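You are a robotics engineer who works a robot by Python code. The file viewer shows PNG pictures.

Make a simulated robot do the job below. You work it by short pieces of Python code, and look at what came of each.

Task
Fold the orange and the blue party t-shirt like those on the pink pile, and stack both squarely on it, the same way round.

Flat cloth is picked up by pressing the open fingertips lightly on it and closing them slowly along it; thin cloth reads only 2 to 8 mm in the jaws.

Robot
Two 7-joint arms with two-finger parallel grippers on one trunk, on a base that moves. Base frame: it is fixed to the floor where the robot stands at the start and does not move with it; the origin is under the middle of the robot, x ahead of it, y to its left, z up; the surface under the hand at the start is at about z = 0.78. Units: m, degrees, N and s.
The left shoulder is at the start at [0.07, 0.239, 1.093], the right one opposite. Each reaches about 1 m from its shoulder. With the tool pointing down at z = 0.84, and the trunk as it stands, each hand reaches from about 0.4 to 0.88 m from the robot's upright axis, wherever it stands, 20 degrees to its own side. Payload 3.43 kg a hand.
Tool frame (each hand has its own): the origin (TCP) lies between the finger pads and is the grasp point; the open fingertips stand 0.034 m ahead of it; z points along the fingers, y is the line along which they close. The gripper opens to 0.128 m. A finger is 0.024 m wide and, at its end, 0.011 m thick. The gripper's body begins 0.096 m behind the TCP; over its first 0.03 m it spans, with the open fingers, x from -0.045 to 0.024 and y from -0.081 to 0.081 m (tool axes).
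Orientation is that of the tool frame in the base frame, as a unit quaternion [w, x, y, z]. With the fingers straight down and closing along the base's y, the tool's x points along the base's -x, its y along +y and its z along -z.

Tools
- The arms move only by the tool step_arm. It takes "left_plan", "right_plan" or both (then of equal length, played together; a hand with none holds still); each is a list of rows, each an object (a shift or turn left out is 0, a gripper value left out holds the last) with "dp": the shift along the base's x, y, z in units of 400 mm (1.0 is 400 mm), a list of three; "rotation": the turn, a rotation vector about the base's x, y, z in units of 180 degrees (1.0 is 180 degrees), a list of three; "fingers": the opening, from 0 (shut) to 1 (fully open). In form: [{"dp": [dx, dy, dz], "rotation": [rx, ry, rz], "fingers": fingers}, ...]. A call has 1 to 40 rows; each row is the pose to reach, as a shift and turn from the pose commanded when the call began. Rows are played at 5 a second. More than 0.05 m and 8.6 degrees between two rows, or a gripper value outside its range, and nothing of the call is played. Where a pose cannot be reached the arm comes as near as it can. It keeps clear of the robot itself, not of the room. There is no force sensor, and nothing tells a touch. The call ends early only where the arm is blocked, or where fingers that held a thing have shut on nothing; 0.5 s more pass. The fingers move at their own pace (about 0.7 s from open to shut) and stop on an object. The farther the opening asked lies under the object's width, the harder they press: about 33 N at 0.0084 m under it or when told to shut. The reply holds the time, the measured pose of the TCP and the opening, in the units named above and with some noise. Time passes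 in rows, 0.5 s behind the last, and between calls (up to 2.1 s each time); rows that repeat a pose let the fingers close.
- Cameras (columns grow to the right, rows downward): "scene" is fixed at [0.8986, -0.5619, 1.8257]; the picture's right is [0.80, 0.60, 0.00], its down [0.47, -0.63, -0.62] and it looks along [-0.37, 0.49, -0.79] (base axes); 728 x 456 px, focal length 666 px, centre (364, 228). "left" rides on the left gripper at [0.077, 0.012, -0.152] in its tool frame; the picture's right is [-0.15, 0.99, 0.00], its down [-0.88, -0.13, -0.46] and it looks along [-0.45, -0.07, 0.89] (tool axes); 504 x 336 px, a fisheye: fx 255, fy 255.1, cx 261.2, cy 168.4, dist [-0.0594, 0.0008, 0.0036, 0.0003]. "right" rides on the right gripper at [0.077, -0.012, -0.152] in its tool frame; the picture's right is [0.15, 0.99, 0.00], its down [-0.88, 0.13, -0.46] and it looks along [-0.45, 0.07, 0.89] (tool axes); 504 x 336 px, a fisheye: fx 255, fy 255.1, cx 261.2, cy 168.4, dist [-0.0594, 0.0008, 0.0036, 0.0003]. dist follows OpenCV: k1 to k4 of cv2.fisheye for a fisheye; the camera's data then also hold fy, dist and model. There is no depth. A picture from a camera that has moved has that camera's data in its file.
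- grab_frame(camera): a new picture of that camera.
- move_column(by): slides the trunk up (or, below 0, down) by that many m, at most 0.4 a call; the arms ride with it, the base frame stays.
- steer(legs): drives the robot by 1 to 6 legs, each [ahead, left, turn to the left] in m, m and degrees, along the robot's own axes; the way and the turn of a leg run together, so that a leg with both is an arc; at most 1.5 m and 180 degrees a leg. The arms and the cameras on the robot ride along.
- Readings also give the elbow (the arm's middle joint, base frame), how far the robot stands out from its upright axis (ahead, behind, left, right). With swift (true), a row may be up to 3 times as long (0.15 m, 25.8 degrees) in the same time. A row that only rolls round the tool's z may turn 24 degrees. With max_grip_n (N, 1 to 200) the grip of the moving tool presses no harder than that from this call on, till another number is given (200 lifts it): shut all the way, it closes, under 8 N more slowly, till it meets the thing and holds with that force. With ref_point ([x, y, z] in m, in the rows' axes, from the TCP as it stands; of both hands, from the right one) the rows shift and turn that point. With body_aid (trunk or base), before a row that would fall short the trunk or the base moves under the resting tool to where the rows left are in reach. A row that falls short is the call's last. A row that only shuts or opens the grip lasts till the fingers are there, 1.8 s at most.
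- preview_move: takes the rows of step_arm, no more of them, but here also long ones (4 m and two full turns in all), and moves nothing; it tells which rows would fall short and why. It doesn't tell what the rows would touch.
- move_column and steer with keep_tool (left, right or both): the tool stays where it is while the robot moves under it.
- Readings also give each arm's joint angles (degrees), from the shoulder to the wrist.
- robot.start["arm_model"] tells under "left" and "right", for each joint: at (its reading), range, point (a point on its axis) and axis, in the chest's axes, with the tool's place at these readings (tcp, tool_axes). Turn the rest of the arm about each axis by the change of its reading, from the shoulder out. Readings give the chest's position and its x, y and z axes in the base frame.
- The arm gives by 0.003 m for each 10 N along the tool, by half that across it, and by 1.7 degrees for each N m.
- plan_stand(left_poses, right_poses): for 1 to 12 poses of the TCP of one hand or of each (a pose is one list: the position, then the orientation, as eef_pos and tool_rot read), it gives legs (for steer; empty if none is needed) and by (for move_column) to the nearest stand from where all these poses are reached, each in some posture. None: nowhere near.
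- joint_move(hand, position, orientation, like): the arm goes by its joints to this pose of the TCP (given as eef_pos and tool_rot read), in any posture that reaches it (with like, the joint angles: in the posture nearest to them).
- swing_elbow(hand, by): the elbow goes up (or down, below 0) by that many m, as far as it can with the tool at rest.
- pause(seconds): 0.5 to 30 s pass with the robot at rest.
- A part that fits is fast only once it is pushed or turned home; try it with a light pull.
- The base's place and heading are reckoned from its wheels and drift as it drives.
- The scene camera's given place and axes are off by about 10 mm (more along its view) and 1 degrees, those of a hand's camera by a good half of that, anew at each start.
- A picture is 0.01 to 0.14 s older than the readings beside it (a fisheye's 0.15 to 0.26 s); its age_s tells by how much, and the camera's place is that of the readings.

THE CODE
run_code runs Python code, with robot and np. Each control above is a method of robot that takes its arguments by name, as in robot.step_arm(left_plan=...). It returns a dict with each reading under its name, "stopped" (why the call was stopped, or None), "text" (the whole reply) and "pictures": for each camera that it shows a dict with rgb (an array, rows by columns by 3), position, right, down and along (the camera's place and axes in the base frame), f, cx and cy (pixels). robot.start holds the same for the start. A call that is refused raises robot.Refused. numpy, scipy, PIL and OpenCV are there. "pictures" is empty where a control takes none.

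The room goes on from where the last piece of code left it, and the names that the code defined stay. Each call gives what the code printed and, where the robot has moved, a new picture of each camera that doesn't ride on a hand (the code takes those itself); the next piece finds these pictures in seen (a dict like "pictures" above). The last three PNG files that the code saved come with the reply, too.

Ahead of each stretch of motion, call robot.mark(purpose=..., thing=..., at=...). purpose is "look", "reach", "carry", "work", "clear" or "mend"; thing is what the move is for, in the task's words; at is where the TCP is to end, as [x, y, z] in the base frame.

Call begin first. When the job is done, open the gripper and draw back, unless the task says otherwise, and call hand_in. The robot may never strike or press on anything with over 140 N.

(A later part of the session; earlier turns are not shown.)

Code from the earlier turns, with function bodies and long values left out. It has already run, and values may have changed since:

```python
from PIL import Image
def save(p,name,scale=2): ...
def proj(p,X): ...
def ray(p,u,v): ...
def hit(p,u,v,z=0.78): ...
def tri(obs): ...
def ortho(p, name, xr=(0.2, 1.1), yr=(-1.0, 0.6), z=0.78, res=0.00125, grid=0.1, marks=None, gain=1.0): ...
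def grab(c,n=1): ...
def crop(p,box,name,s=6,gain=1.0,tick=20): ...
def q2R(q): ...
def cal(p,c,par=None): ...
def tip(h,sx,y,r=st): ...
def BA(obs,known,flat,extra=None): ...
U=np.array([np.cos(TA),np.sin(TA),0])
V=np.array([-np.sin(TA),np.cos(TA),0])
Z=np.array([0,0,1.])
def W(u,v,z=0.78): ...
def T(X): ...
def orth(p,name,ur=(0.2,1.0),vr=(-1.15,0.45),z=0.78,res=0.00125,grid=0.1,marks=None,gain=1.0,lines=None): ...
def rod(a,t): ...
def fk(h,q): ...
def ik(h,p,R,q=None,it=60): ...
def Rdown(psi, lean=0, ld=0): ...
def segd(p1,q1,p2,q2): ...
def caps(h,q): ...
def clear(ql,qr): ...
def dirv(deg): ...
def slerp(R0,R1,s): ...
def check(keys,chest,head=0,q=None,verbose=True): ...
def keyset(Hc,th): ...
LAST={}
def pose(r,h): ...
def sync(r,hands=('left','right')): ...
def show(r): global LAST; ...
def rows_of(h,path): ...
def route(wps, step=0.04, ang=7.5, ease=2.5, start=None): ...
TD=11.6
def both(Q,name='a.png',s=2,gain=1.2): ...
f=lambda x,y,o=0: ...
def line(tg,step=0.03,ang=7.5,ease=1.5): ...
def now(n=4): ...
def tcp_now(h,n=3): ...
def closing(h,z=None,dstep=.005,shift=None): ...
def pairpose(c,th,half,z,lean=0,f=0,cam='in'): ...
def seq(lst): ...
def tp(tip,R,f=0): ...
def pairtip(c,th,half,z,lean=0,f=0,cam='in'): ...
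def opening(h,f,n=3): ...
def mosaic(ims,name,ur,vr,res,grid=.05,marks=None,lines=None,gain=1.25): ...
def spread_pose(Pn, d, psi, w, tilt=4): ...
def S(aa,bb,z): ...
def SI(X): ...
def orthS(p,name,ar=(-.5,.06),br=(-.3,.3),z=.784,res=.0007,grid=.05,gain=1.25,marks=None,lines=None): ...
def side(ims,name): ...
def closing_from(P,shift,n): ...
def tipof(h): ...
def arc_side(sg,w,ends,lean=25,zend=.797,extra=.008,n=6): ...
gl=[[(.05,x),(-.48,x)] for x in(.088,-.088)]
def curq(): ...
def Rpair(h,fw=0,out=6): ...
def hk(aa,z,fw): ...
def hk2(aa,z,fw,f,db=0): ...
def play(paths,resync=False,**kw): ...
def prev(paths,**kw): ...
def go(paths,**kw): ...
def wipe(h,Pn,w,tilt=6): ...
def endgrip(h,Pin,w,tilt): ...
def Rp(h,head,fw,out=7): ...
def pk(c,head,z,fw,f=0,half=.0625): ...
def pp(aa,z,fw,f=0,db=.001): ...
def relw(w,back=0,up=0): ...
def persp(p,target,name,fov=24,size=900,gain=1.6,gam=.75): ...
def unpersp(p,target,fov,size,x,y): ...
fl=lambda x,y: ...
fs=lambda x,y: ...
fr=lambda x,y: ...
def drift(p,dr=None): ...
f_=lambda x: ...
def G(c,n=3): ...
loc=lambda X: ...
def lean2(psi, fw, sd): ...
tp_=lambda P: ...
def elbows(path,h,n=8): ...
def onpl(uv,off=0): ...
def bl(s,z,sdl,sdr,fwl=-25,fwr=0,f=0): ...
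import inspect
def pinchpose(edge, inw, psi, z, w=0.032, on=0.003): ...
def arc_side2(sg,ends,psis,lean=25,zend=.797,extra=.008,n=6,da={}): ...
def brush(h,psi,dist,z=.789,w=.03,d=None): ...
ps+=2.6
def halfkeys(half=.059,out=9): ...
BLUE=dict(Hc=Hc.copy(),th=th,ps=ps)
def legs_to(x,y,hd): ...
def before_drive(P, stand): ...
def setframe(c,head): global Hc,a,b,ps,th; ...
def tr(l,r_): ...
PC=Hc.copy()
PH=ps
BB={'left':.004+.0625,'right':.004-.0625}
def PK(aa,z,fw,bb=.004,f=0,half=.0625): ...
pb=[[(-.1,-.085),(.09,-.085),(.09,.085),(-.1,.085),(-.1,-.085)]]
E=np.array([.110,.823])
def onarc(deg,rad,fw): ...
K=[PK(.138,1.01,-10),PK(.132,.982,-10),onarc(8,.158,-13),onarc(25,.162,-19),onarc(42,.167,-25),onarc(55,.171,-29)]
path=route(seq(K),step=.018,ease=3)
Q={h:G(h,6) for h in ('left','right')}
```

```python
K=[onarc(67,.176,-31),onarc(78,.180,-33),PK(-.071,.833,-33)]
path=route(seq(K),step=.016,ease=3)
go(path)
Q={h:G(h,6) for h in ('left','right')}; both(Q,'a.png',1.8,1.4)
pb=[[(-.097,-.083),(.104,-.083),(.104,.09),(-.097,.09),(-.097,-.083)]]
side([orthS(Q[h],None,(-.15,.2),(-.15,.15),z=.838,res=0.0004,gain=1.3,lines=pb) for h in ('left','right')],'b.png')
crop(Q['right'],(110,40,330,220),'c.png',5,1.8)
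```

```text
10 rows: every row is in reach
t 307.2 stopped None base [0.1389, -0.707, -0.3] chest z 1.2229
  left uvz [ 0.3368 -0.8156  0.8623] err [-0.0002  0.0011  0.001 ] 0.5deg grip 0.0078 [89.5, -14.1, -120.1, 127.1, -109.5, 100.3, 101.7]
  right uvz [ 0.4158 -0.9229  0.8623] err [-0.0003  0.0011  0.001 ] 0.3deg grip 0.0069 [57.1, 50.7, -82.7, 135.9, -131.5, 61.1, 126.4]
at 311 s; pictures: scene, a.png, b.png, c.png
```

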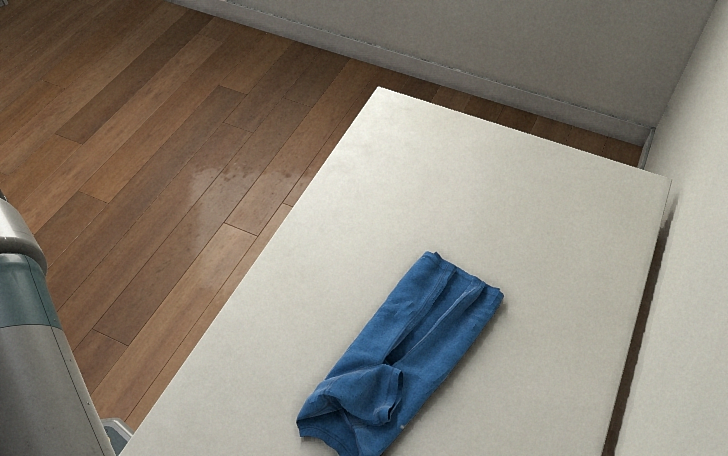

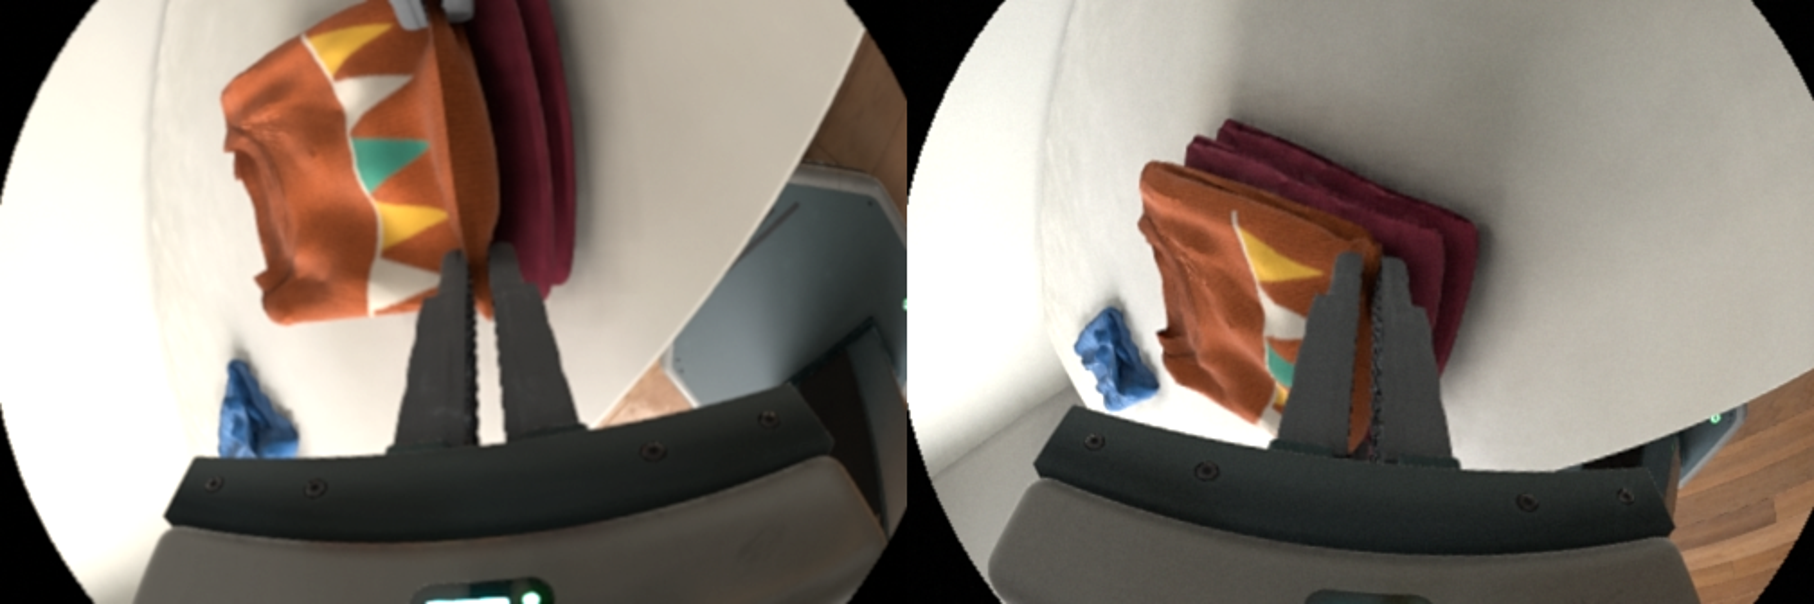

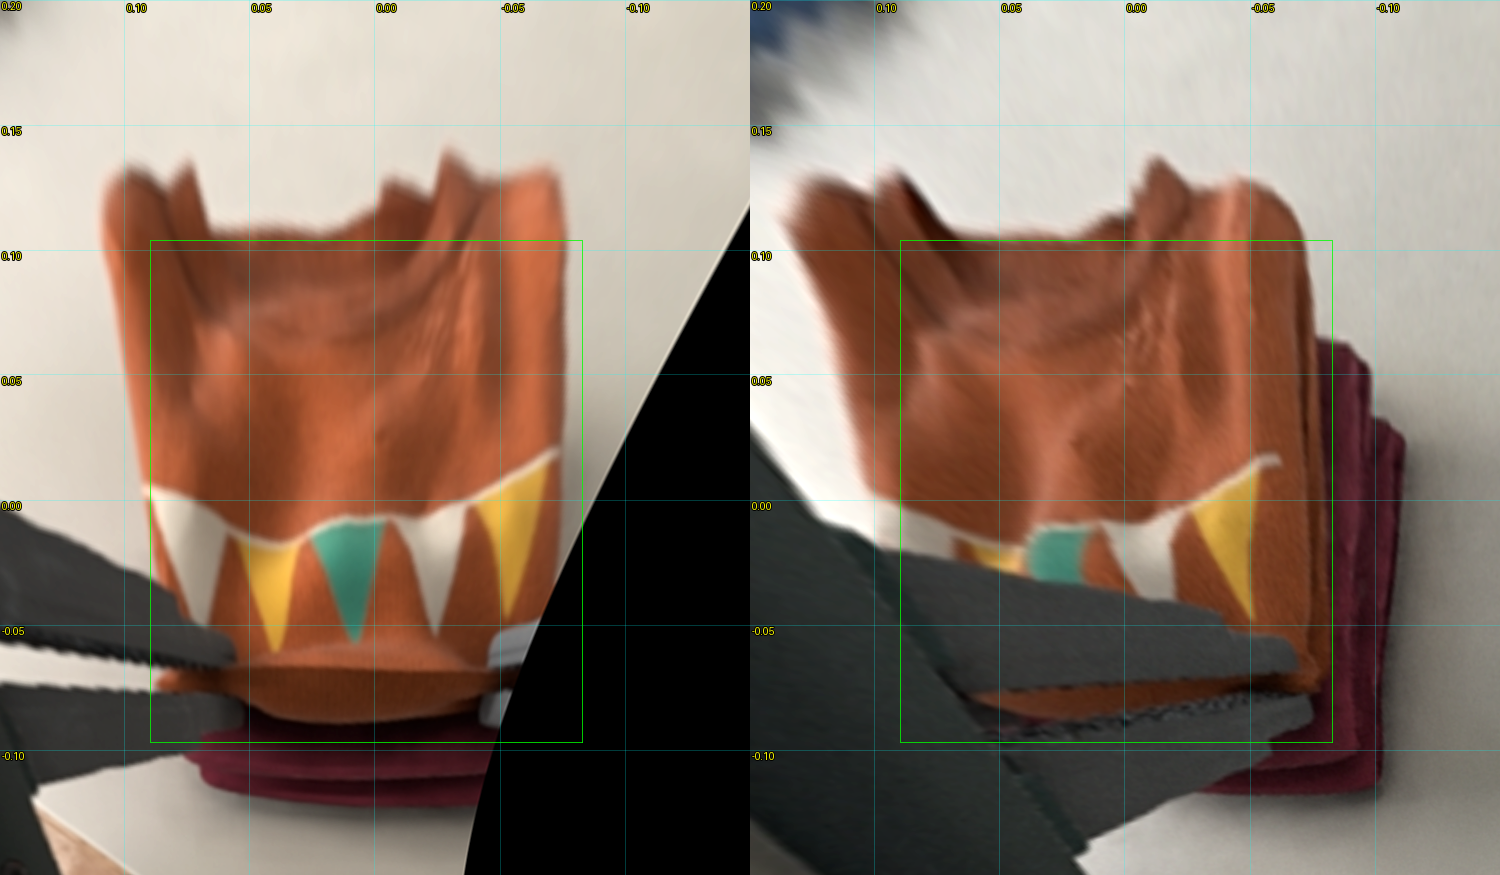

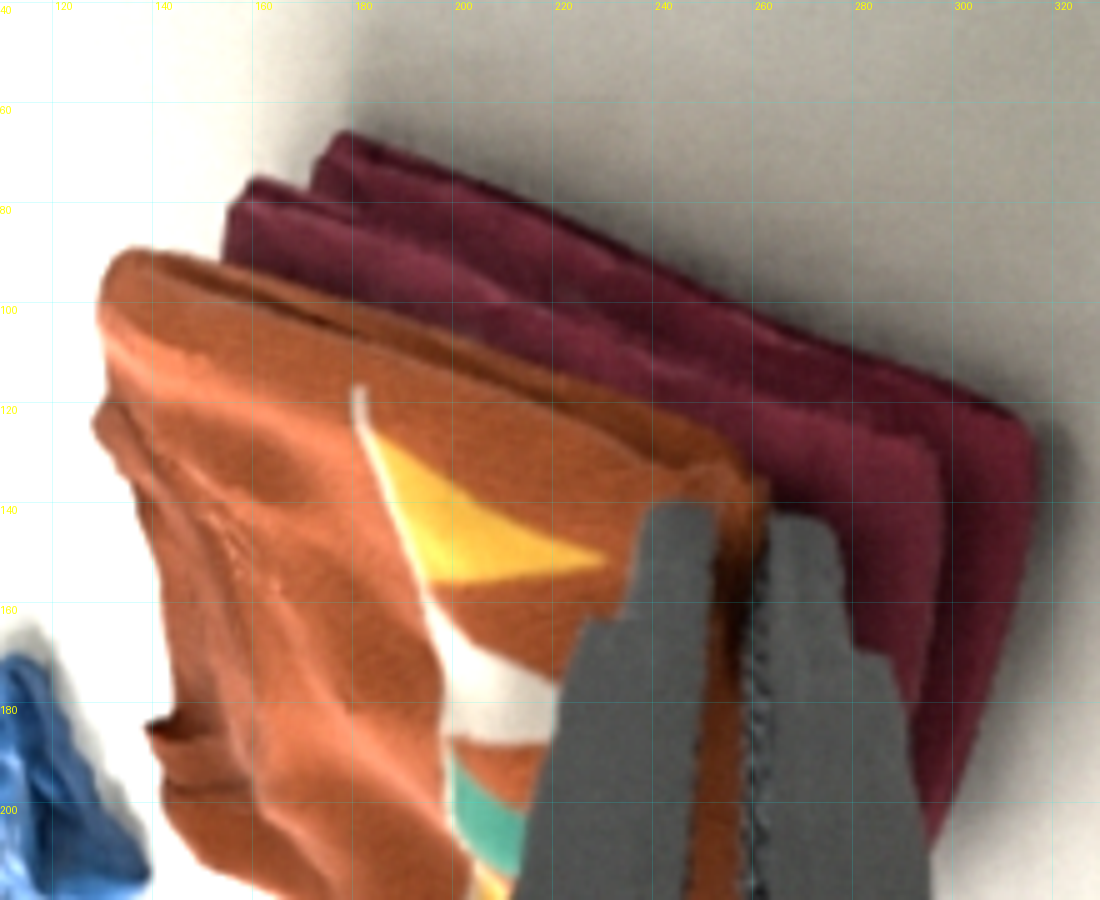

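```python
def EG(aa,z,w,tilt): return {h:endgrip(h,S(aa,BB[h],z),w,tilt) for h in BB}
K=[EG(-.068,.838,.018,26),EG(-.072,.843,.036,15),EG(-.083,.844,.044,9),EG(-.091,.835,.046,6)]
p1=route(seq(K),step=.008,ang=5,ease=1.5)
K2=[EG(-.091,.86,.046,6),EG(-.07,.93,.04,6)]
p2=route(seq(K2),step=.03,ease=2,start={h:p1[h][-1] for h in p1})
path={h:p1[h]+[p1[h][-1]]+p2[h] for h in p1}
robot.mark(purpose='clear',thing='orange t-shirt',at=list(map(float,K2[-1]['left'][0])))
go(path)
Q={h:G(h,8) for h in ('left','right')}; both(Q,'a.png',1.8,1.4)
crop(Q['left'],(110,0,310,180),'b.png',6,1.6)
crop(Q['right'],(110,45,310,225),'c.png',6,1.8)
```

```text
16 rows: every row is in reach
t 315.2 stopped None base [0.1389, -0.707, -0.3] chest z 1.2234
  left uvz [ 0.3339 -0.8181  0.9616] err [0.0002 0.0011 0.0001] 0.2deg grip 0.0411 [97.0, 6.1, -101.4, 136.8, -100.6, 83.5, 89.5]
  right uvz [ 0.413  -0.9257  0.9614] err [ 0.0002  0.0007 -0.0001] 0.3deg grip 0.0402 [78.6, 38.5, -81.0, 129.6, -94.9, 87.9, 131.4]
at 315 s; pictures: scene, a.png, b.png, c.png
```

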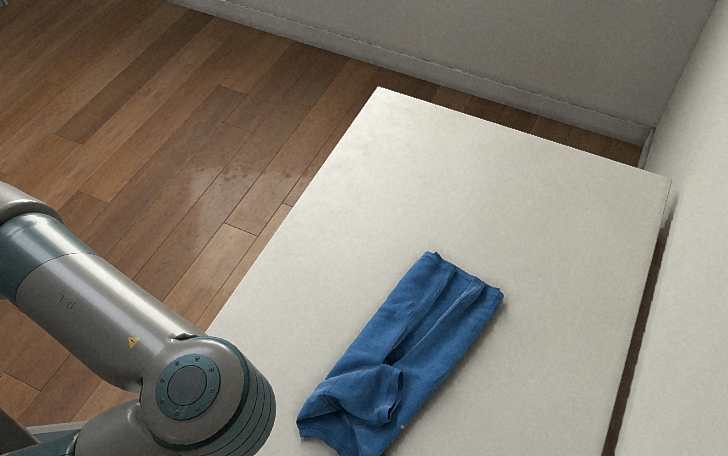

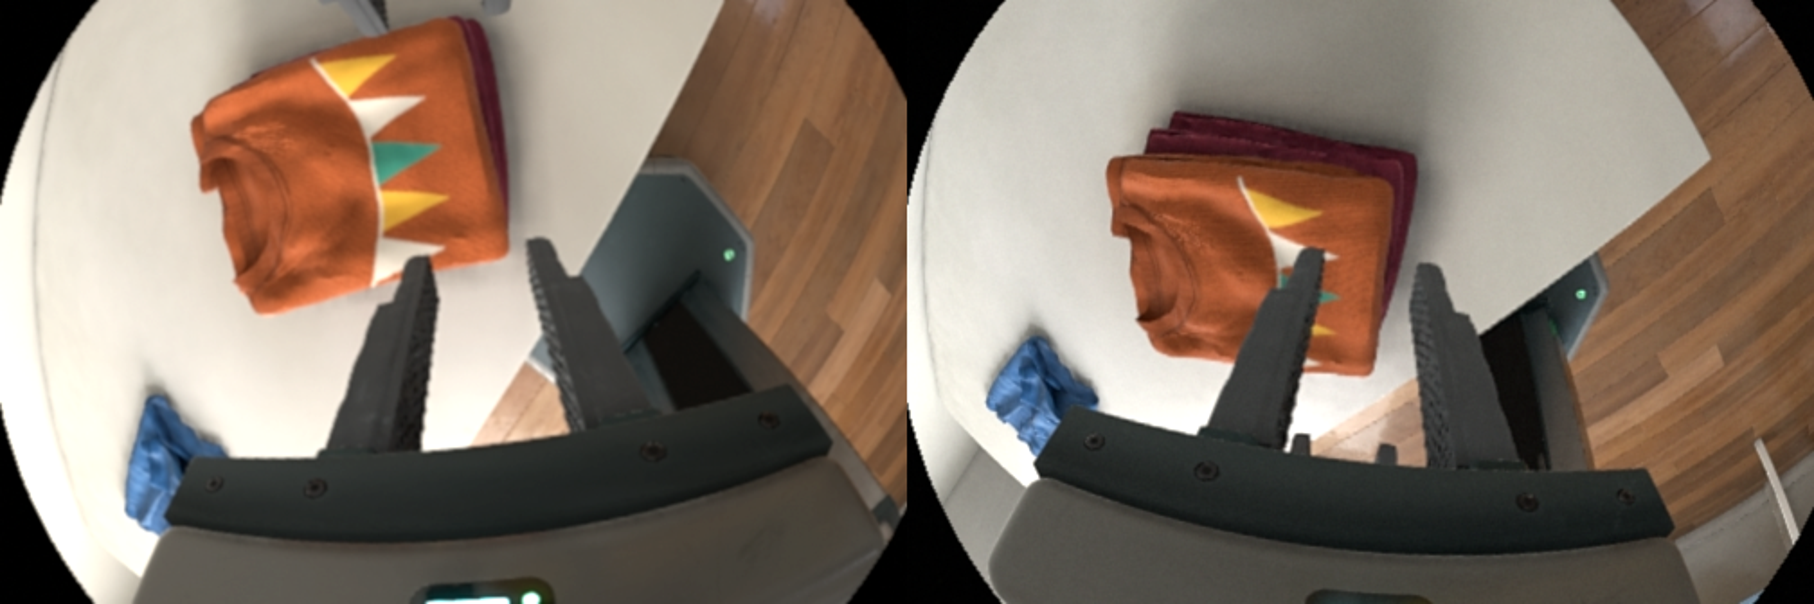

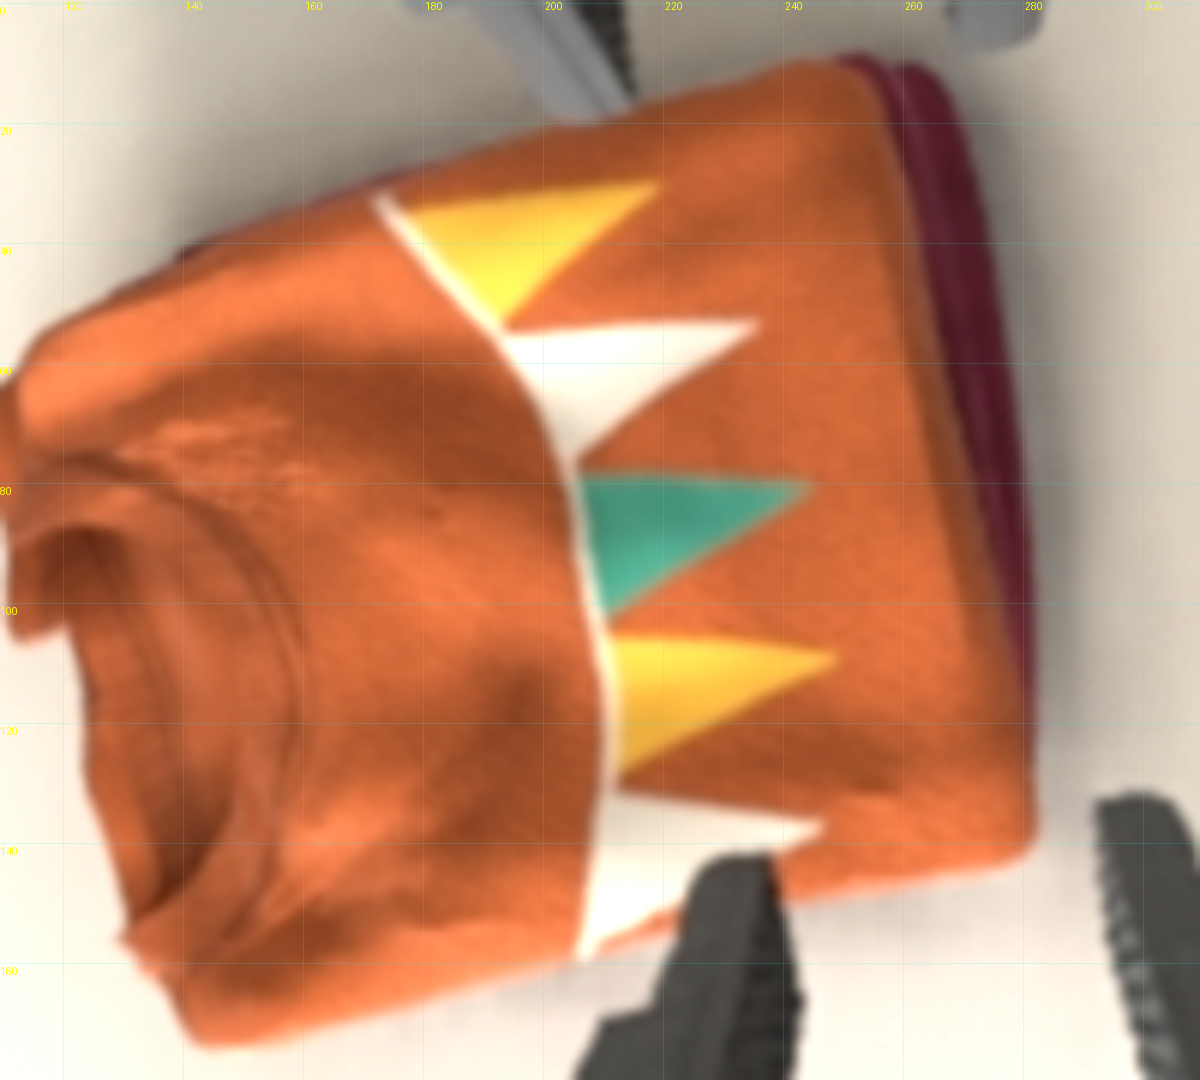

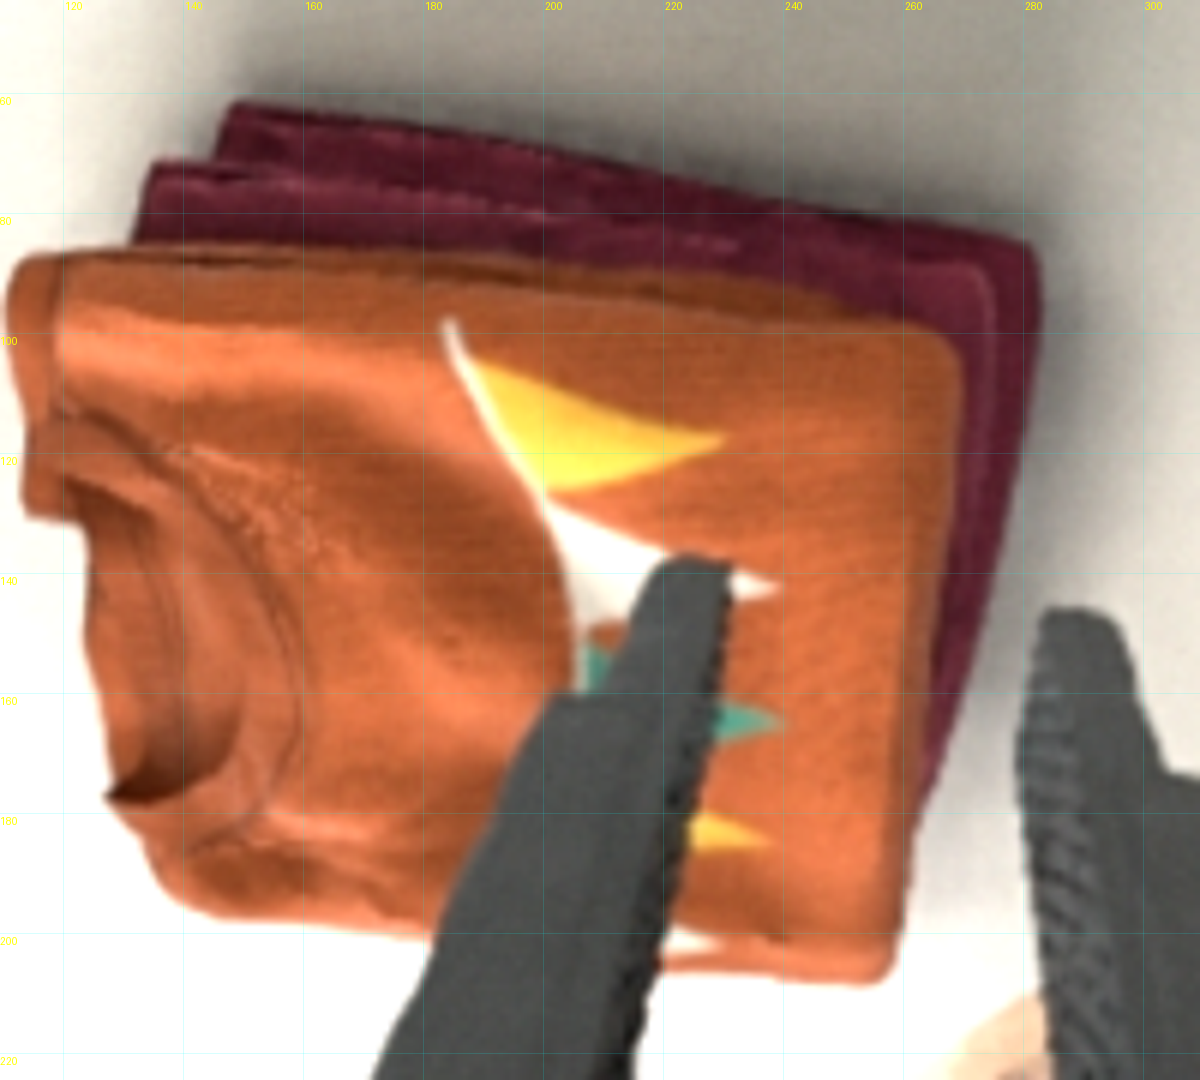

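```python
for nm,l,r_ in [('string end',(172,32),(184,97.5)),('yellow tip',(220,30),(231,117.5)),('white tip',(236.5,53),(239.5,142.5)),('green tip',(245.5,80.5),(240.5,165)),('yellow2 tip',(250,109),(238.5,185)),('white2 tip',(247,137),(230,202)),('neck+',(129,156),(127,177.5)),('hem flap',(112,106),(114,130.5)),('or corner+',(280,141),(256,207)),('or corner-',(252,11),(267,101)),('shoulder+',(142,173),(140,195)),('shoulder-',(115,57),(120,90))]:
    print(nm,*tr(l,r_))
side([orthS(Q[h],None,(-.15,.2),(-.15,.15),z=.848,res=0.0004,gain=1.3,lines=pb) for h in ('left','right')],'a.png')
```

```text
string end [ 0.0051 -0.0682  0.8549] [1.1 1.1]
yellow tip [-0.0511 -0.0535  0.8562] [0.8 0.8]
white tip [-0.0637 -0.0238  0.8535] [0.4 0.3]
green tip [-0.0677  0.0079  0.8506] [0.3 0.3]
yellow2 tip [-0.0677  0.0396  0.8495] [0.7 0.6]
white2 tip [-0.0594  0.0697  0.8516] [0.5 0.4]
neck+ [0.1058 0.0699 0.8517] [0.8 0.7]
hem flap [ 0.1237 -0.003   0.8427] [0.6 0.6]
or corner+ [-0.0942  0.082   0.8377] [1.  0.8]
or corner- [-0.0858 -0.0732  0.839 ] [0.3 0.4]
shoulder+ [0.0836 0.0934 0.8585] [2.2 1.9]
shoulder- [ 0.1002 -0.0676  0.8483] [0.2 0.2]
at 315 s; pictures: a.png
```

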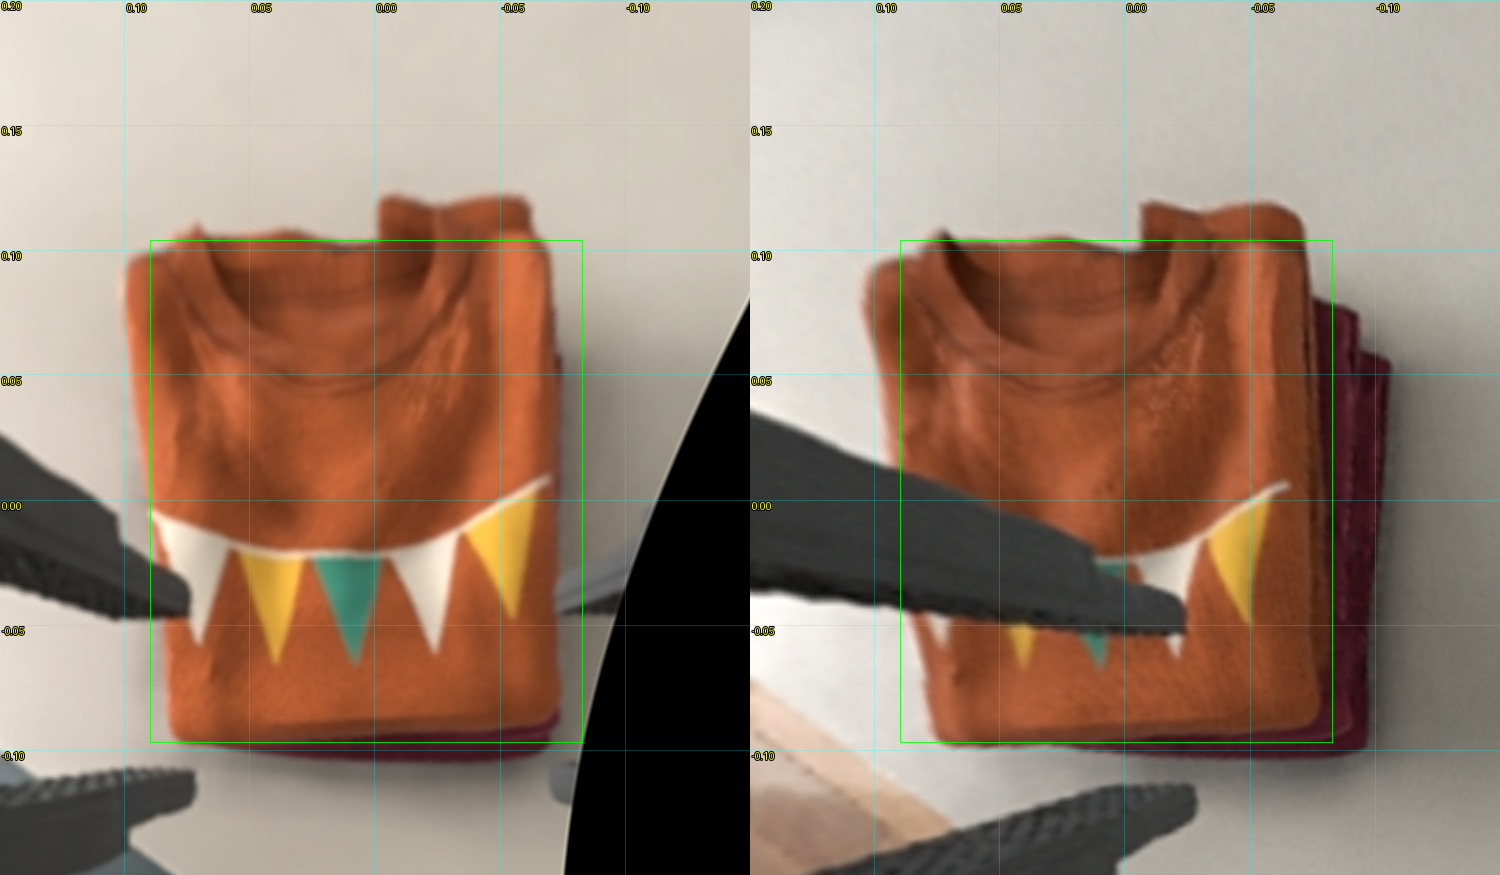

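```python
print({k:v for k,v in LAST.items() if k not in ('pictures','text')})
def Fpose(h,c,head,z,half,w,tilt,pitch=0,flip=False):
    # c: point on the centre line between the inner fingertips; half: b of the inner tip's inner edge; pitch>0: bodies lean toward the collar direction
    sg=1 if h=='left' else -1
    R=Rdown(head+(180 if flip else 0),tilt,head+90*sg); R=rod(np.cross(Z,dirv(head)),np.radians(pitch))@R
    bv=dirv(head+90)*sg; yd=R[:,1]*np.sign(R[:,1]@bv)
    return tp(np.array([c[0],c[1],z])+half*bv+yd*w/2,R,w)
def FP(c,head,z,half=.052,w=.009,tilt=22,pitch=0,f=None):
    o={h:Fpose(h,c,head,z,half,w,tilt,pitch) for h in ('left','right')}
    return o if f is None else {h:(o[h][0],o[h][1],f) for h in o}
PILE=dict(c=PC.copy(),head=PH)
setframe(BLUE['Hc'],BLUE['ps'])
def key(nm,P): return (nm,P['left'][:2],P['right'][:2])
KB=halfkeys()[1:]+[key('Fopen',FP(S(-.035,0,0),ps,.7905,w=.046,tilt=11)),key('Fshut',FP(S(-.035,0,0),ps,.7905)),key('Flift',FP(S(-.12,0,0),ps,.93,pitch=-35)),key('Fhang',FP(S(-.17,0,0),ps,1.03,pitch=-45))]
import io,contextlib,time
res=[]
t0=time.time()
for u_ in (.11,):
  for v_ in (-.48,-.42,-.36,-.30):
    for hd in (15,25,35,45):
        c=W(u_,v_,1.223)
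        w_=check(KB,c,TD+hd,curq(),verbose=False); res.append((round(w_,3),u_,v_,hd))
print(sorted(res),time.time()-t0)
```

```text
{'stopped': None, 'clock': 315.2, 'left_eef_pos': [0.4916, -0.7342, 0.9616], 'left_tool_rot': [-0.026, 0.929, -0.361, 0.077], 'left_grip_width': 0.0411, 'left_joint angles': [97.0, 6.1, -101.4, 136.8, -100.6, 83.5, 89.5], 'left_elbow': [0.638, -0.461, 1.27], 'right_eef_pos': [0.5907, -0.8237, 0.9614], 'right_tool_rot': [-0.071, 0.931, -0.355, -0.036], 'right_grip_width': 0.0402, 'right_joint angles': [78.6, 38.5, -81.0, 129.6, -94.9, 87.9, 131.4], 'right_elbow': [0.556, -1.195, 1.159], "left joints allow a turn about the tool's z of": [260.0, -90.0], "right joints allow a turn about the tool's z of": [40.0, -300.0], 'trunk travel left (down, up)': [-0.704, 0.236], 'robot x, y, heading': [0.1389, -0.707, -0.3], 'stands out': [0.58, 0.3, 0.33, 0.56], 'chest position': [0.1442, -0.7119, 1.2234], 'chest axes': [[1.0, -0.0062, -0.0039], [0.0062, 1.0, 0.0007], [0.0039, -0.0008, 1.0]]}
[(np.float64(0.0), 0.11, -0.48, 45), (np.float64(0.0), 0.11, -0.42, 35), (np.float64(0.0), 0.11, -0.42, 45), (np.float64(0.0), 0.11, -0.36, 35), (np.float64(0.016), 0.11, -0.36, 25), (np.float64(0.021), 0.11, -0.42, 25), (np.float64(0.024), 0.11, -0.3, 25), (np.float64(0.03), 0.11, -0.48, 35), (np.float64(0.044), 0.11, -0.36, 15), (np.float64(0.05), 0.11, -0.36, 45), (np.float64(0.052), 0.11, -0.3, 15), (np.float64(0.054), 0.11, -0.3, 35), (np.float64(0.064), 0.11, -0.3, 45), (np.float64(0.067), 0.11, -0.42, 15), (np.float64(0.111), 0.11, -0.48, 15), (np.float64(0.119), 0.11, -0.48, 25)] 1.7379515171051025
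at 315 s; pictures: none, as the robot has not moved
```

```python
res=[]
for u_ in (.06,.085):
  for v_ in (-.48,-.44,-.40,-.36):
    for hd in (28,34,40,46):
        res.append((float(round(check(KB,W(u_,v_,1.223),TD+hd,curq(),verbose=False),3)),u_,v_,hd))
print(sorted(res)[:12])
check(KB,W(.085,-.41,1.223),TD+37,curq())
PP=lambda aa,z,pitch,**k:FP(PILE['c']+aa*dirv(PILE['head']),PILE['head'],z,pitch=pitch,**k)
KP=[key('hang',PP(-.13,1.06,-45)),key('touch',PP(-.11,1.0,-45)),key('mid',PP(-.0,.93,-25)),key('down',PP(.07,.85,0)),key('open',PP(.07,.85,0,half=.075,w=.04,tilt=8))]
res=[]
for u_ in (-.08,-.04,.0,.04,.08):
  for v_ in (-1.0,-.9,-.8,-.7):
    for hd in (-10,0,10,20,30):
        res.append((float(round(check(KP,W(u_,v_,1.223),TD+hd,curq(),verbose=False),3)),u_,v_,hd))
print([x for x in sorted(res) if x[0]<.003])
print(T(PILE['c']))
```

```text
[(0.0, 0.06, -0.44, 46), (0.0, 0.06, -0.4, 40), (0.0, 0.06, -0.36, 34), (0.0, 0.085, -0.48, 46), (0.0, 0.085, -0.44, 40), (0.0, 0.085, -0.44, 46), (0.0, 0.085, -0.4, 34), (0.0, 0.085, -0.4, 40), (0.0, 0.085, -0.36, 28), (0.0, 0.085, -0.36, 34), (0.001, 0.06, -0.36, 28), (0.004, 0.06, -0.4, 34)]
pinch      [0. 0.] [0.027 0.122] [  79  -18 -110  101 -112   73   77] [  63   67  -88  122 -102   75  103]
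up         [0. 0.] [0.027 0.146] [  88  -11 -102  107 -104   76   73] [ 72  63 -83 122 -93  84 107]
apex       [0. 0.] [0.027 0.249] [ 89   8 -98 107 -96  71  52] [ 80  40 -83 100 -87  95 109]
down       [0. 0.] [0.027 0.328] [ 85  20 -97  95 -89  68  28] [ 80  18 -86  67 -88  98  98]
end        [0. 0.] [0.027 0.294] [ 79  21 -98  83 -87  65  13] [ 77   1 -89  34 -91  95  82]
wipe       [0. 0.] [0.027 0.32 ] [  83   16 -107   94 -109   67   35] [ 73  20 -85  69 -96  76  95]
Fopen      [0. 0.] [0.016 0.316] [  74   22  -95   96 -111   72  119] [ 74  16 -87  58 -91  81  -2]
Fshut      [0. 0.] [0.039 0.309] [  71   26  -93  101 -120   63  123] [ 72  15 -82  50 -83  85 -10]
Flift      [0. 0.] [0.039 0.185] [  85    5 -100  119 -134  105  148] [ 66  49 -70 102 -84  60  -4]
Fhang      [0. 0.] [0.039 0.123] [  99   -7 -100  120 -121  113  155] [ 67  60 -63 114 -78  56  -5]
[]
[ 0.4509 -0.8205  0.    ]
at 315 s; pictures: none, as the robot has not moved
```

```python
qF={h:np.radians(v) for h,v in dict(left=[99,-7,-100,120,-121,113,155.],right=[67,60,-63,114,-78,56,-5.]).items()}
cp=lambda q:{h:q[h].copy() for h in q}
for pitch in (-45,-30,-20):
    KP=[key('hang',PP(-.13,1.06,pitch)),key('touch',PP(-.11,1.0,pitch)),key('mid',PP(-.0,.93,pitch*.55)),key('down',PP(.07,.85,0)),key('open',PP(.07,.85,0,half=.075,w=.04,tilt=8))]
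    res=[]
    for u_ in (-.16,-.10,-.04,.02,.08):
      for v_ in (-1.1,-1.0,-.9,-.8):
        for hd in (0,10,20,30,40):
            res.append((float(round(check(KP,W(u_,v_,1.223),TD+hd,cp(qF),verbose=False),3)),u_,v_,hd))
    print(pitch,sorted(res)[:16])
```

```text
-45 [(0.0, -0.16, -0.9, 10), (0.0, -0.16, -0.8, 0), (0.0, -0.16, -0.8, 10), (0.0, -0.16, -0.8, 20), (0.003, -0.16, -1.1, 30), (0.003, -0.16, -1.0, 20), (0.004, -0.16, -0.9, 20), (0.008, -0.1, -0.8, 10), (0.011, -0.1, -0.8, 0), (0.019, -0.16, -0.9, 0), (0.024, -0.16, -1.1, 20), (0.024, -0.1, -0.9, 10), (0.027, -0.16, -0.9, 30), (0.028, -0.16, -1.0, 30), (0.029, -0.1, -0.8, 20), (0.035, -0.16, -1.1, 40)]
-30 [(0.0, -0.16, -1.1, 20), (0.0, -0.16, -1.1, 30), (0.0, -0.16, -1.1, 40), (0.0, -0.16, -1.0, 20), (0.0, -0.16, -1.0, 30), (0.0, -0.16, -0.9, 10), (0.0, -0.16, -0.9, 20), (0.0, -0.16, -0.9, 30), (0.0, -0.16, -0.8, 0), (0.0, -0.16, -0.8, 10), (0.0, -0.16, -0.8, 20), (0.0, -0.16, -0.8, 30), (0.0, -0.1, -1.1, 30), (0.0, -0.1, -0.8, 0), (0.0, -0.1, -0.8, 10), (0.004, -0.1, -0.8, 20)]
-20 [(0.0, -0.16, -1.1, 20), (0.0, -0.16, -1.1, 30), (0.0, -0.16, -1.1, 40), (0.0, -0.16, -1.0, 10), (0.0, -0.16, -1.0, 20), (0.0, -0.16, -1.0, 30), (0.0, -0.16, -1.0, 40), (0.0, -0.16, -0.9, 0), (0.0, -0.16, -0.9, 10), (0.0, -0.16, -0.9, 20), (0.0, -0.16, -0.9, 30), (0.0, -0.16, -0.9, 40), (0.0, -0.16, -0.8, 0), (0.0, -0.16, -0.8, 10), (0.0, -0.16, -0.8, 20), (0.0, -0.16, -0.8, 30)]
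at 315 s; pictures: none, as the robot has not moved
```

```python
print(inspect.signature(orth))
ims=[]
for h in ('left','right'):
    orth(Q[h],h+'.png',(-1.2,.4),(-2.0,.2),0.0,0.003,0.2,1.6); ims.append(Image.open(h+'.png').copy())
side(ims,'a.png')
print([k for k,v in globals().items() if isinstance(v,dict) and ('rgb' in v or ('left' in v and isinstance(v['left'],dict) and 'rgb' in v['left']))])
```

```text
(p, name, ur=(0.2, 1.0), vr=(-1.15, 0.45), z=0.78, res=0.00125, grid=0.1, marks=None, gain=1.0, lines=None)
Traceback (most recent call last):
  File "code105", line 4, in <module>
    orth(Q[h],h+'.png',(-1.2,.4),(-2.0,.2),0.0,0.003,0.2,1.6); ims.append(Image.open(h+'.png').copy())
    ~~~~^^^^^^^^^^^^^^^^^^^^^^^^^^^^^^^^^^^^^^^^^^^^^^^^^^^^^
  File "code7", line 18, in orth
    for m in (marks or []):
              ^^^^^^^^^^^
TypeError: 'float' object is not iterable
at 315 s; pictures: none, as the robot has not moved
```

```python
ims=[]
for h in ('left','right'):
    orth(Q[h],'t.png',(-1.2,.4),(-2.0,.2),0.0,0.003,0.2,gain=1.6); ims.append(Image.open('t.png').copy())
side(ims,'a.png')
L=[(k,v) for k,v in globals().items() if isinstance(v,dict) and 'rgb' in v]+[(k+'.'+h,v[h]) for k,v in globals().items() if isinstance(v,dict) for h in ('left','right') if isinstance(v.get(h),dict) and 'rgb' in v[h]]
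for k,v in L: print(k,T(v['position']),np.round([v['along']@U,v['along']@V,v['along'][2]],2))
print([k for k in robot.start['pictures']])
```

```text
p [ 0.7705 -0.7374  1.8486] [-0.27  0.55 -0.79]
SC [ 0.7751 -0.7494  1.8486] [-0.26  0.55 -0.79]
Qs [ 0.6799 -0.4982  1.1032] [-0.46  0.02 -0.89]
Qr [ 0.4936 -0.1388  1.0434] [-0.07  0.67 -0.74]
ps_ [ 0.7705 -0.7374  1.8486] [-0.27  0.55 -0.79]
P.left [0.5746 0.0532 1.2562] [ 0.43 -0.15 -0.89]
P.right [ 0.2973 -0.3589  1.2031] [ 0.45 -0.02 -0.89]
P0.left [0.5746 0.0532 1.2562] [ 0.43 -0.15 -0.89]
P0.right [ 0.2973 -0.3589  1.2031] [ 0.45 -0.02 -0.89]
Q0.left [0.5735 0.0496 1.2556] [ 0.42 -0.16 -0.89]
Q0.right [ 0.2919 -0.355   1.2029] [ 0.46 -0.02 -0.89]
Q1.left [ 0.6351 -0.0919  1.3852] [ 0.42 -0.15 -0.89]
Q1.right [ 0.3534 -0.496   1.3321] [ 0.46 -0.02 -0.89]
Q2.right [ 0.7307 -0.2625  0.9754] [-0.46 -0.04 -0.89]
Q3.left [ 0.3579 -0.2815  0.9679] [ 0.07  0.44 -0.89]
Q3.right [ 0.3562 -0.418   0.9686] [ 0.07 -0.46 -0.89]
Q.left [ 0.3489 -0.8793  1.1206] [-0.06  0.36 -0.93]
Q.right [ 0.4674 -1.0107  1.1033] [-0.31  0.46 -0.83]
Qb.left [0.3924 0.1131 1.1824] [ 0.44  0.08 -0.89]
['scene', 'right', 'left']
at 315 s; pictures: t.png, a.png
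```

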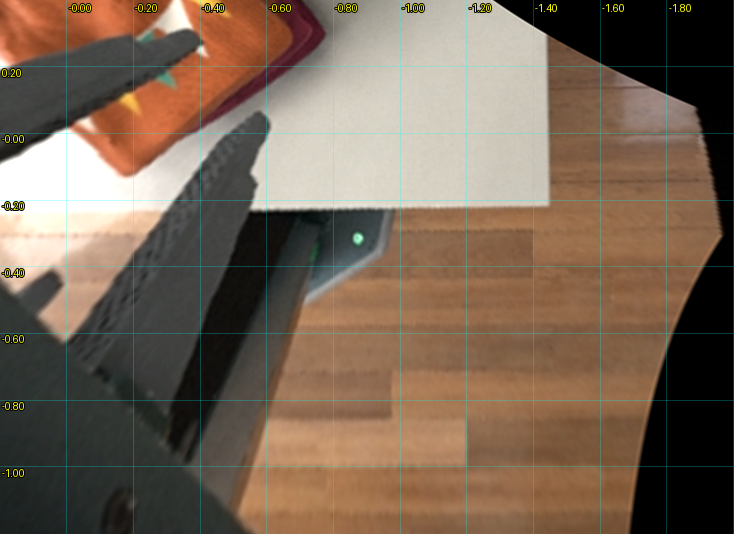

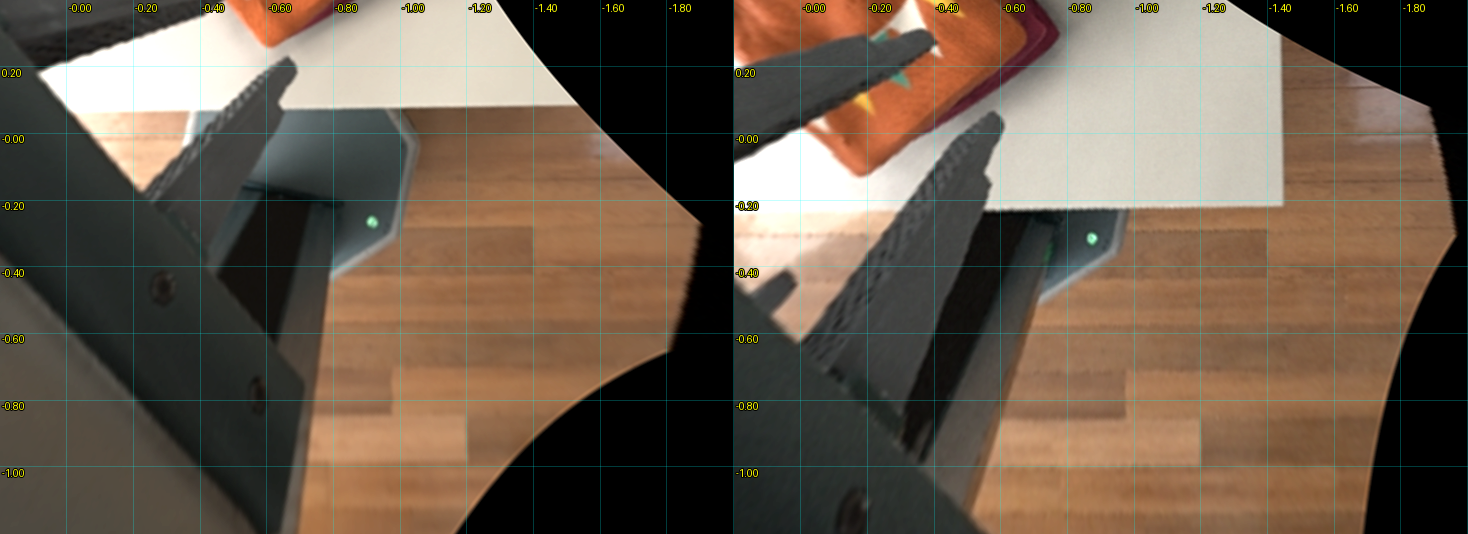

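```python
def legs_to(x,y,hd):
    bx,by,bh=LAST['robot x, y, heading']; t=np.radians(hd-bh)
    d=rod(Z,np.radians(-bh)-t/2)@np.array([x-bx,y-by,0])/np.sinc(t/2/np.pi); return [[float(d[0]),float(d[1]),float(hd-bh)]]
c=W(.08,-.41,0); lg=legs_to(c[0],c[1],TD+37); print(lg)
robot.mark(purpose='reach',thing='blue t-shirt, shoulders',at=list(map(float,S(-.41,0,.87))))
r=robot.steer(legs=lg); sync(r); show(r); print(T(np.r_[LAST['robot x, y, heading'][:2],0]))
Q={h:G(h,6) for h in ('left','right')}; both(Q,'a.png',1.6,1.2)
ps_=G('scene',4)
side([orthS(p,None,(-.48,.06),(-.15,.15),z=.79,res=0.0006,gain=1.25,lines=gl) for p in (ps_,Q['left'],Q['right'])],'b.png')
```

```text
[[0.15620653399345294, 0.2931796101662607, 48.9]]
t 318.2 stopped None base [0.1568, -0.3883, 48.0] chest z 1.2234
  left uvz [ 0.3747 -0.2211  0.9616] err [0. 0. 0.] 0.0deg grip 0.0411 [97.1, 6.1, -101.4, 136.8, -100.5, 83.6, 89.6]
  right uvz [ 0.5078 -0.2331  0.9614] err [0. 0. 0.] 0.0deg grip 0.0402 [78.6, 38.5, -81.0, 129.6, -94.9, 87.9, 131.5]
[ 0.0755 -0.4119  0.    ]
at 318 s; pictures: scene, a.png, b.png
```

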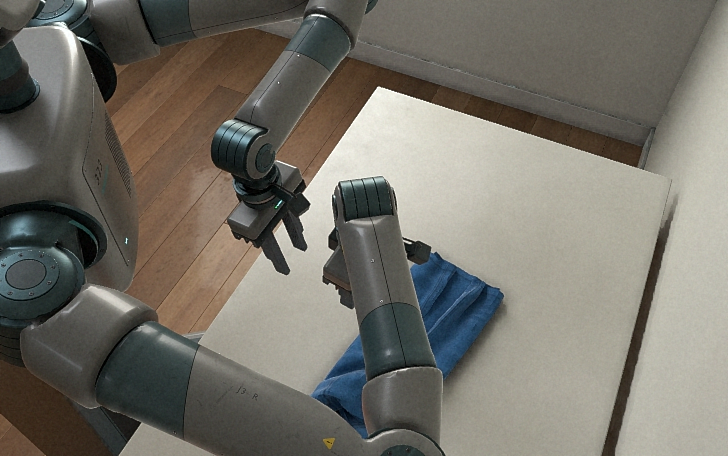

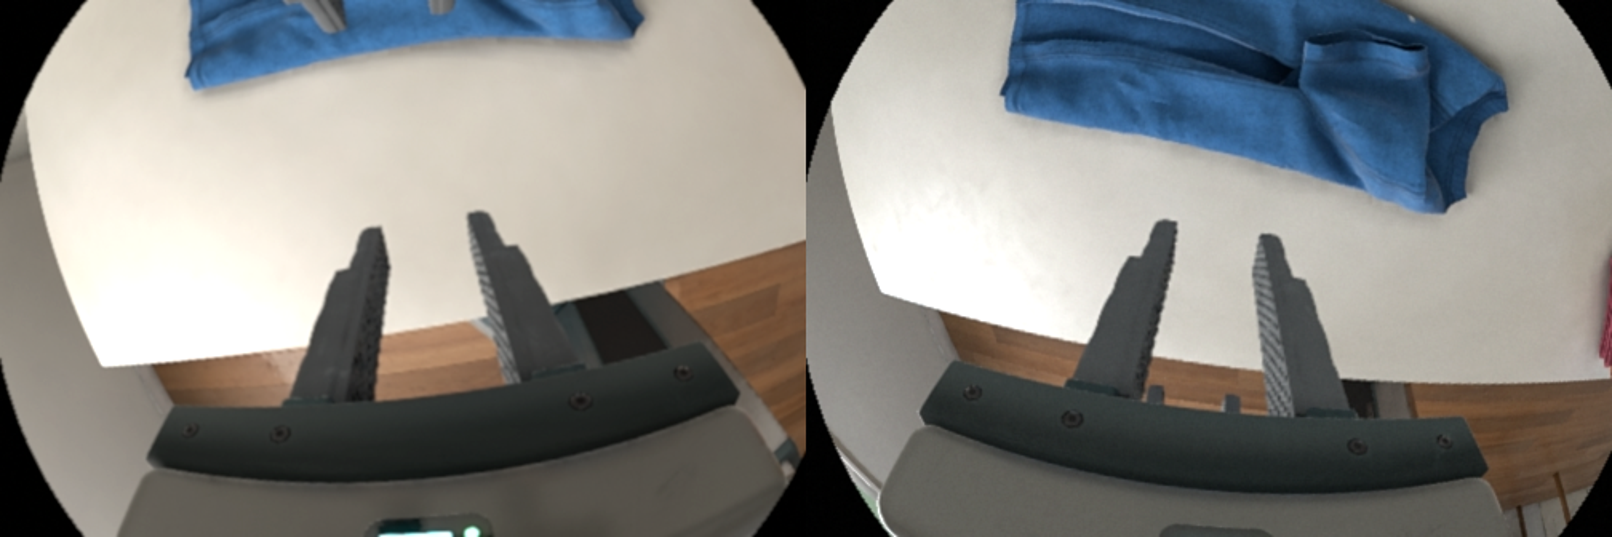

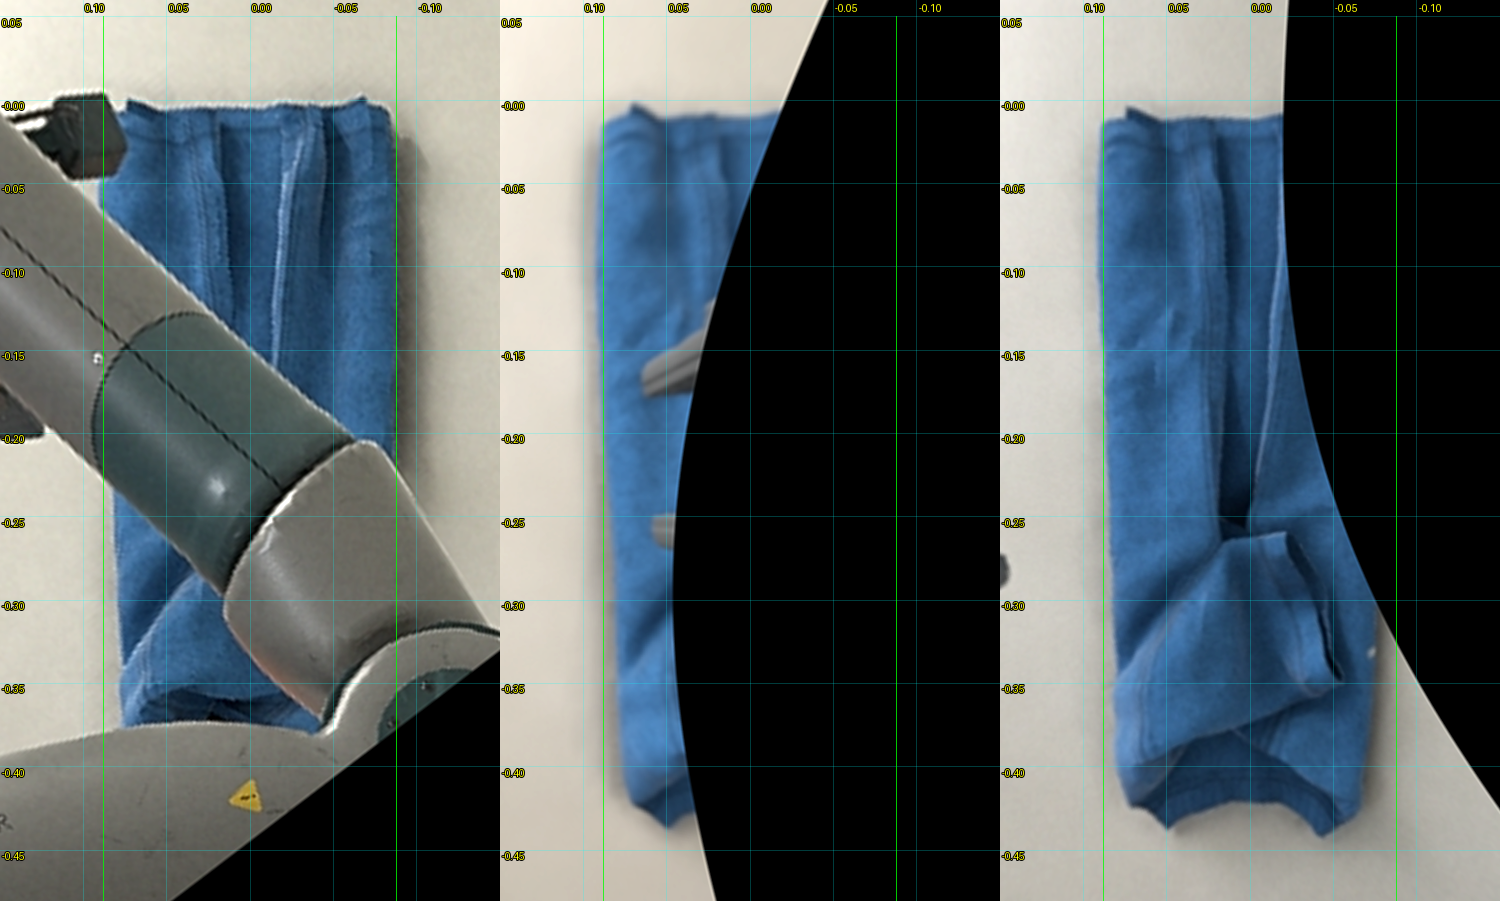

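```python
HB={'left':.061,'right':-.055}; HA={'left':-.409,'right':-.412}
def HP(z,fw=0,f=.032,da=0,aa=None,db=0): return {h:tp(S(HA[h]+da if aa is None else aa,HB[h]+db,z),Rpair(h,fw,9),f) for h in HB}
k1=HP(.885,0,.034,da=.035,db=.03); k2=HP(.825)
path=route(seq([k1,k2]),step=.04,ease=3)
go(path)
Q={h:G(h,6) for h in ('left','right')}; both(Q,'a.png',1.6,1.3)
side([orthS(p,None,(-.48,-.28),(-.12,.12),z=.787,res=0.0003,gain=1.4,lines=gl) for p in (Q['left'],Q['right'])],'b.png')
```

```text
10 rows: every row is in reach
t 320.9 stopped None base [0.1568, -0.3882, 48.0] chest z 1.2243
  left uvz [ 0.4939 -0.4019  0.8582] err [-0.0001 -0.0012 -0.0004] 0.2deg grip 0.0321 [84.0, -17.3, -106.7, 104.4, -108.6, 75.2, 78.3]
  right uvz [ 0.6176 -0.4286  0.8582] err [-0.0001 -0.0008 -0.0004] 0.3deg grip 0.0312 [65.5, 67.6, -83.4, 125.7, -98.3, 80.2, 104.6]
at 321 s; pictures: scene, a.png, b.png
```

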